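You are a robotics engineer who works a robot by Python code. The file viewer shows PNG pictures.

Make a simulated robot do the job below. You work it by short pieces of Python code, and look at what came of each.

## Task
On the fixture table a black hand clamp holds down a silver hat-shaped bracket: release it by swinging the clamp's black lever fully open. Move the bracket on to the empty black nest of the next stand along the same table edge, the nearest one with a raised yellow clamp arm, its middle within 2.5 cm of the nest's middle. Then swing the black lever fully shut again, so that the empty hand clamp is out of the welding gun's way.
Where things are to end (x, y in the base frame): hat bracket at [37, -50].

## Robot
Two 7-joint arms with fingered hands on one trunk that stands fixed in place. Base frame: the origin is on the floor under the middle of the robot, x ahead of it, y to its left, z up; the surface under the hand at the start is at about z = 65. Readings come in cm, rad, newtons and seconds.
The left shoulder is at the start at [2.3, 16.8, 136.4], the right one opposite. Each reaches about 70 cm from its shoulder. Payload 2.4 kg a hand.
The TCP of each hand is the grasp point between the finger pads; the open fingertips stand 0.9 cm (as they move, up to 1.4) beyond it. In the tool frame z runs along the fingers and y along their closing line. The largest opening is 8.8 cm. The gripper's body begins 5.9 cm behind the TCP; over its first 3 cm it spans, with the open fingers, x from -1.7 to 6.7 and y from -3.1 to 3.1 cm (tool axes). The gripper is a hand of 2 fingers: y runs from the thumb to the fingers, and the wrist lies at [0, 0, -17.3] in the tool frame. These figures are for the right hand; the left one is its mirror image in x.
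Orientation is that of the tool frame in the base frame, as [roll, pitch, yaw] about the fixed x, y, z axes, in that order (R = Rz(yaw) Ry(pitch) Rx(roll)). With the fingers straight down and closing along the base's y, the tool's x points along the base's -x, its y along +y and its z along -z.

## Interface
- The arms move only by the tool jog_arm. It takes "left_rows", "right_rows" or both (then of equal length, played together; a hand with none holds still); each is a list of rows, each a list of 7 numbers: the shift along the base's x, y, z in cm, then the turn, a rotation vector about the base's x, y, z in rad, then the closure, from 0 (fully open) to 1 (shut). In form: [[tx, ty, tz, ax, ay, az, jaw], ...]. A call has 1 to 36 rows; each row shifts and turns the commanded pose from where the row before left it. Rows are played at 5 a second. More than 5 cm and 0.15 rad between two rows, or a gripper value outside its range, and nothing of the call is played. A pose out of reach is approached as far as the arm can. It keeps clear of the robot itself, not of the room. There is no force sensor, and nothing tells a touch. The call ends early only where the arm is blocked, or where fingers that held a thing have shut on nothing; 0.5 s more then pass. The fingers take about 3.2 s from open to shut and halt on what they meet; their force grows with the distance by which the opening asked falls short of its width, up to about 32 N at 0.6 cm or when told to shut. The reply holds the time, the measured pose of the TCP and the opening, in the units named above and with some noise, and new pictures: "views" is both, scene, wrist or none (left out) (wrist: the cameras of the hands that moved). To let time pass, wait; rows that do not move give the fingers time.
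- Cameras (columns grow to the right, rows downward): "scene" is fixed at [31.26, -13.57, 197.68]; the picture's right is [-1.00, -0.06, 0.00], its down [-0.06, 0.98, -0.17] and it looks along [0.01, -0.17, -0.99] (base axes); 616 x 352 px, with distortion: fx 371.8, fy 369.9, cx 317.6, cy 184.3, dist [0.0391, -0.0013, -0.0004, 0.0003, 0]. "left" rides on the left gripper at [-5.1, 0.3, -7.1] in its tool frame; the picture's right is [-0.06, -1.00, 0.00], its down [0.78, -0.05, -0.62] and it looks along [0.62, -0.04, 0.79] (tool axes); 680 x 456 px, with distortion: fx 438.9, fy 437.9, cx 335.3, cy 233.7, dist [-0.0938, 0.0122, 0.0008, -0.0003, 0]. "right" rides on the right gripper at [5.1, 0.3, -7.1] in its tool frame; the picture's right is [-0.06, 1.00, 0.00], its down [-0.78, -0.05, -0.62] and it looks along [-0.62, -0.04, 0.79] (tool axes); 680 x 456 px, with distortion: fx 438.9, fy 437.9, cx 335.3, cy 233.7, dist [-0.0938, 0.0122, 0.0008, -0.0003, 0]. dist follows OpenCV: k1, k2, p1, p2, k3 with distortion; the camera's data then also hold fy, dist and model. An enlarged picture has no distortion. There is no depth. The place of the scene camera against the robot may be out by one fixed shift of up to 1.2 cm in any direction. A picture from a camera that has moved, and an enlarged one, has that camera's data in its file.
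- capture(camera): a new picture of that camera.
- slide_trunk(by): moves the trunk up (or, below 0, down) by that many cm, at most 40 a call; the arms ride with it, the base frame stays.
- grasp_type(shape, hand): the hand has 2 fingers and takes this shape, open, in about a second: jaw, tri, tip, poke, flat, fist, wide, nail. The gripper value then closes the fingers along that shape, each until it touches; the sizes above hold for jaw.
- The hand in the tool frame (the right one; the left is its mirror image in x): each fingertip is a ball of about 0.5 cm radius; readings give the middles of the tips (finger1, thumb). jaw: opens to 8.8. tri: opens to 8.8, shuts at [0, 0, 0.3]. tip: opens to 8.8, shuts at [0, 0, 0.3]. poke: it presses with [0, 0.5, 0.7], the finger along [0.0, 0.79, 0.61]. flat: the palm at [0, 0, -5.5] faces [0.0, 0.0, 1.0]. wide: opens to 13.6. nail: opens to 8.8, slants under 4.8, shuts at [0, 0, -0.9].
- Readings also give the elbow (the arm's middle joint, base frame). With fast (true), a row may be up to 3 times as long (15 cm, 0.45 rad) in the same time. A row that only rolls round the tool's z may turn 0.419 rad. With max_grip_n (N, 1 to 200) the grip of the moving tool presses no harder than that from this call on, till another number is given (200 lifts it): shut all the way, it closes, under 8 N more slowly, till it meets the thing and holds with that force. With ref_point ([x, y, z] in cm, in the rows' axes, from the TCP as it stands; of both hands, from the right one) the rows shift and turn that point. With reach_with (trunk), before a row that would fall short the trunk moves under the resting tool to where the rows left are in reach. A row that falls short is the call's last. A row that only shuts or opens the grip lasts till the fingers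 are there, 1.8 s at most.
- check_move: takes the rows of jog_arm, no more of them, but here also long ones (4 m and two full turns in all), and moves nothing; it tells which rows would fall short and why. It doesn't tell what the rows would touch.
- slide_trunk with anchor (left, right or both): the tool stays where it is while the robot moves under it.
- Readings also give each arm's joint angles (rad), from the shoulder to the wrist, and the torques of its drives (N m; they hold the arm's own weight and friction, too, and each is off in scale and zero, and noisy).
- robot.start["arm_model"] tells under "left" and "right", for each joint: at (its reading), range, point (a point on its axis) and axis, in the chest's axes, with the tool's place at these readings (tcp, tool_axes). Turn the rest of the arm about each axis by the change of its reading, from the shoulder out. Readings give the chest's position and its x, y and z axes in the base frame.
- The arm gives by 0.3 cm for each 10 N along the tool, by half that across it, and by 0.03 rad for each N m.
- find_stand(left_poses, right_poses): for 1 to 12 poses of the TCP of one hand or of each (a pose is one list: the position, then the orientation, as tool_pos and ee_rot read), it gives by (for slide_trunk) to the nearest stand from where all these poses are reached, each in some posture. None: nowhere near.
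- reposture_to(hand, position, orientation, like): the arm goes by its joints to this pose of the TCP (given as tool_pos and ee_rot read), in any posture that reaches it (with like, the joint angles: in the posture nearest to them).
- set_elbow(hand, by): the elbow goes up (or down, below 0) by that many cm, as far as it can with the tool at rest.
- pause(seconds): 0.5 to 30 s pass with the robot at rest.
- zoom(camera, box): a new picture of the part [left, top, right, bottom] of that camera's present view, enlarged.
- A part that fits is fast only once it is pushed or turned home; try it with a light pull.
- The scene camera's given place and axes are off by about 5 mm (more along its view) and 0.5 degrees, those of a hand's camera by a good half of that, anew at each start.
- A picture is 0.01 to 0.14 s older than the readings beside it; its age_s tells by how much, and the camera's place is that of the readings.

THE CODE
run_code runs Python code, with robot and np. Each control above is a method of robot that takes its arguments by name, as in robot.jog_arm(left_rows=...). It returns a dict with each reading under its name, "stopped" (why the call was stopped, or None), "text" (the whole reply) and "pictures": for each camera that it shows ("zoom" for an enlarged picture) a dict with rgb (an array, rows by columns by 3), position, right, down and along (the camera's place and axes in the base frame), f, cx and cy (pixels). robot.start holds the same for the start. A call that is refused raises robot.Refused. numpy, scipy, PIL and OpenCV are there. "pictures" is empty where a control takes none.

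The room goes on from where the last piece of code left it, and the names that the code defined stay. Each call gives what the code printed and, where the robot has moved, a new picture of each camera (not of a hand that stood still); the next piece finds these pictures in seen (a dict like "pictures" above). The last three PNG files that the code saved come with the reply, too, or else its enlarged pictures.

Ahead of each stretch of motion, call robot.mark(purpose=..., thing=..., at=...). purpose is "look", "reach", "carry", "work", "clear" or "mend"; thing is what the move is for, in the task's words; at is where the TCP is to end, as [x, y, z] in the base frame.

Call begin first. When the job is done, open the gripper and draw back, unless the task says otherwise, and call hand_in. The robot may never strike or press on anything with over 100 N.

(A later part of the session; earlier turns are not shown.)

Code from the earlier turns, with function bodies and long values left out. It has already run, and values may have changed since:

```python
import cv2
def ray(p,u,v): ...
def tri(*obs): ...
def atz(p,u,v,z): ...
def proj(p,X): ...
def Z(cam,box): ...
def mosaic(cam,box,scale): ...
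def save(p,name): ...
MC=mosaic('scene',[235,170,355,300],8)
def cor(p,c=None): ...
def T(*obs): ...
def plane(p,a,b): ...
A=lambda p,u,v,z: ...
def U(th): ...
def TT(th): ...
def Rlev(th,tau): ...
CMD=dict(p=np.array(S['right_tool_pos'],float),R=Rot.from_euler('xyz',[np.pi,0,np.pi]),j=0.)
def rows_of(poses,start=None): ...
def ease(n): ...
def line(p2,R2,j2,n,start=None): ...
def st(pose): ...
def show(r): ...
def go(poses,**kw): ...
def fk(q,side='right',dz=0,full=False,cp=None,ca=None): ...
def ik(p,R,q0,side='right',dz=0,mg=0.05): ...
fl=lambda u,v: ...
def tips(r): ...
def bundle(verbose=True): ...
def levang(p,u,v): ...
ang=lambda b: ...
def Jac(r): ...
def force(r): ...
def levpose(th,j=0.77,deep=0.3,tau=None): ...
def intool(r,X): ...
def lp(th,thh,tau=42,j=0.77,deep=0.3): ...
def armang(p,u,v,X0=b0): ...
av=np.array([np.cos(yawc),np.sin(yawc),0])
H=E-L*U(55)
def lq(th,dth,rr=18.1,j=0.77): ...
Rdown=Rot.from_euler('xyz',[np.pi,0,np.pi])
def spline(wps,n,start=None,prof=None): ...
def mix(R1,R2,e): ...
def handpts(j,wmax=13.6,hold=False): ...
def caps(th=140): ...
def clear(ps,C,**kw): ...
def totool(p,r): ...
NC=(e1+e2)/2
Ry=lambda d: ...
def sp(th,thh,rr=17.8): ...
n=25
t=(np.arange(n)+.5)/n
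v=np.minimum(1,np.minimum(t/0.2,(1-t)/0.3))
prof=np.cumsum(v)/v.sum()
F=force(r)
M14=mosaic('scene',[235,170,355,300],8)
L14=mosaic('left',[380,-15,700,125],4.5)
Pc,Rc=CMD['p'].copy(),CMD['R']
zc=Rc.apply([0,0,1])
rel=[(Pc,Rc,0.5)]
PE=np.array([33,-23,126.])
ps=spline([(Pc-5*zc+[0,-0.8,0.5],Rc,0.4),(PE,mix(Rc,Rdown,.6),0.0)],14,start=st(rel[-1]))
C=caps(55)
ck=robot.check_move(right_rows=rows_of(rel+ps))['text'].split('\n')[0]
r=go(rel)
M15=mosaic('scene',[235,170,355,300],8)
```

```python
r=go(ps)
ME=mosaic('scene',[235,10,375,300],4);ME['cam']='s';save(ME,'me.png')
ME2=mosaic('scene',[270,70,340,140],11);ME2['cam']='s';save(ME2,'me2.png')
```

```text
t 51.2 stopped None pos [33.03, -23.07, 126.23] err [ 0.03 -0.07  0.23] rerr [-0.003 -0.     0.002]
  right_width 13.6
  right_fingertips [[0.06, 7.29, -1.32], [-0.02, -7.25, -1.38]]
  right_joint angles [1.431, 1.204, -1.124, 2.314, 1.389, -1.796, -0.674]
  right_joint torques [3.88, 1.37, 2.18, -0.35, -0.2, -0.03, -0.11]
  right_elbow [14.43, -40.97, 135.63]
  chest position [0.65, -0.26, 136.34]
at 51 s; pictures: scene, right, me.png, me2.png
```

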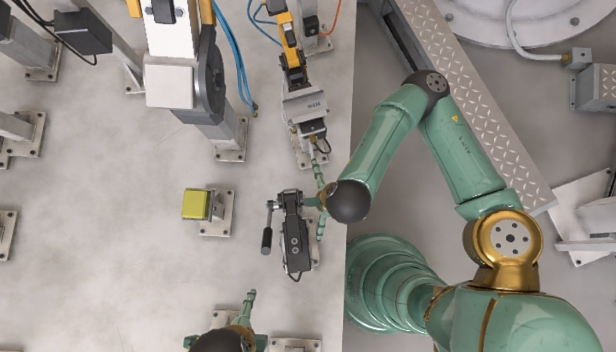

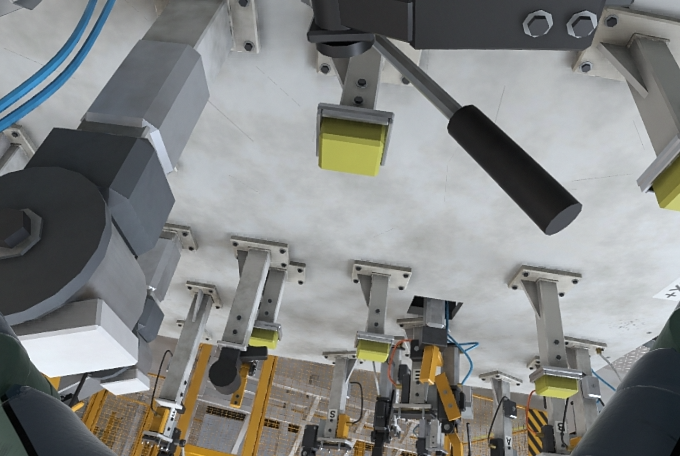

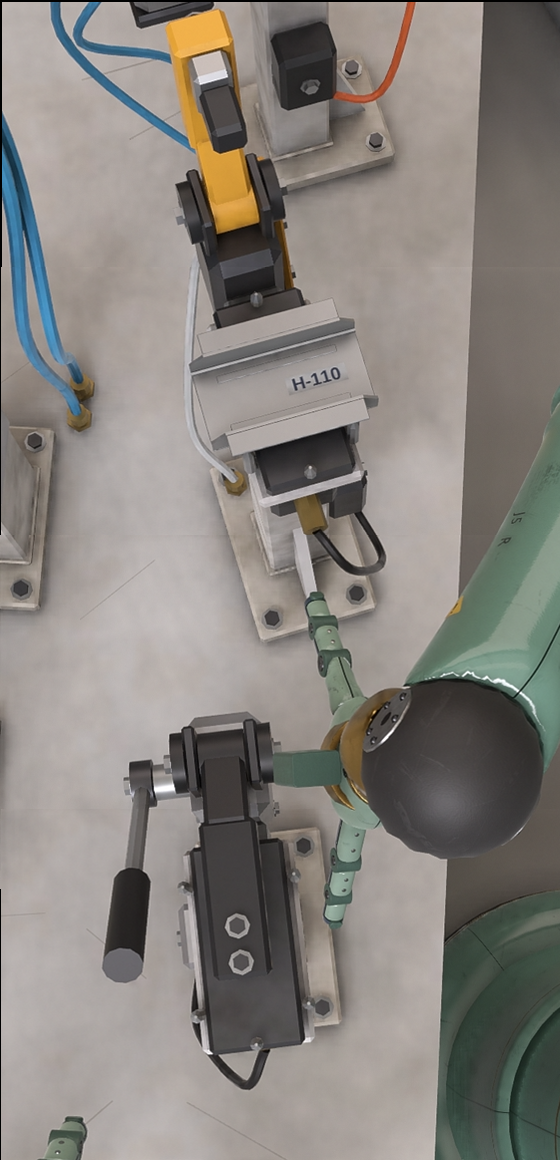

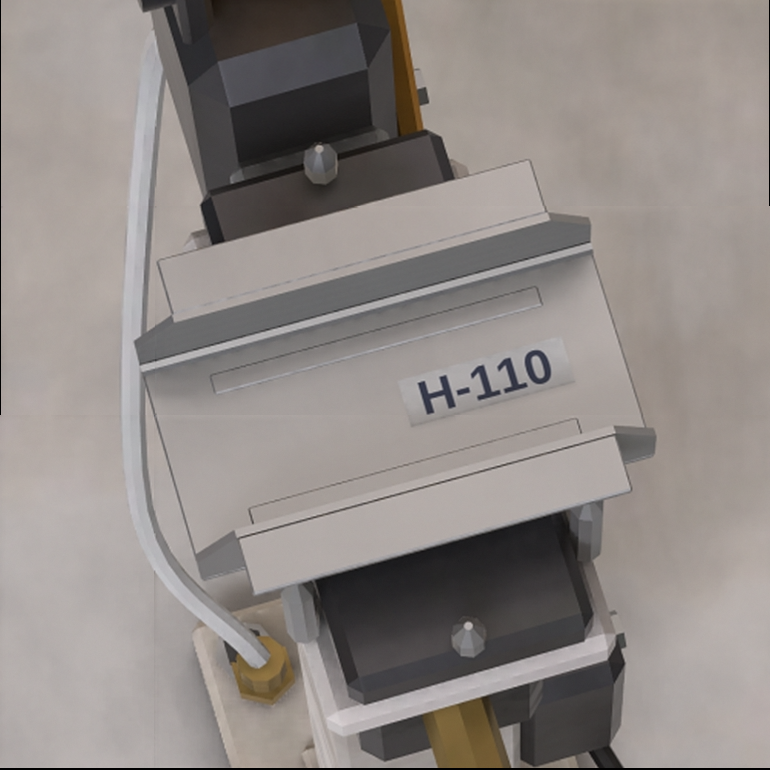

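```python
cs=np.array([A(ME2,u,v,108.2) for u,v in ((157,261),(530,159),(631,490),(254,594))])
print(cs.mean(0),'nest',NC,'off',np.linalg.norm((cs.mean(0)-NC)[:2]),'sides',np.linalg.norm(cs-np.roll(cs,1,0),axis=1))
print('lever now',levang(ME,122,965),'start',levang(MC,245,651))
```

```text
[ 37.    -49.933 108.2  ] nest [ 37.05  -49.985 107.16 ] off 0.07249999999999433 sides [8.426 9.018 8.448 8.989]
lever now (np.float64(55.0), array([ 1.8, -0.2])) start (np.float64(54.9), array([ 2.8, -0.2]))
at 51 s; pictures: none, as the robot has not moved
```

Request:
hand_in()

```text
Handed in.
```

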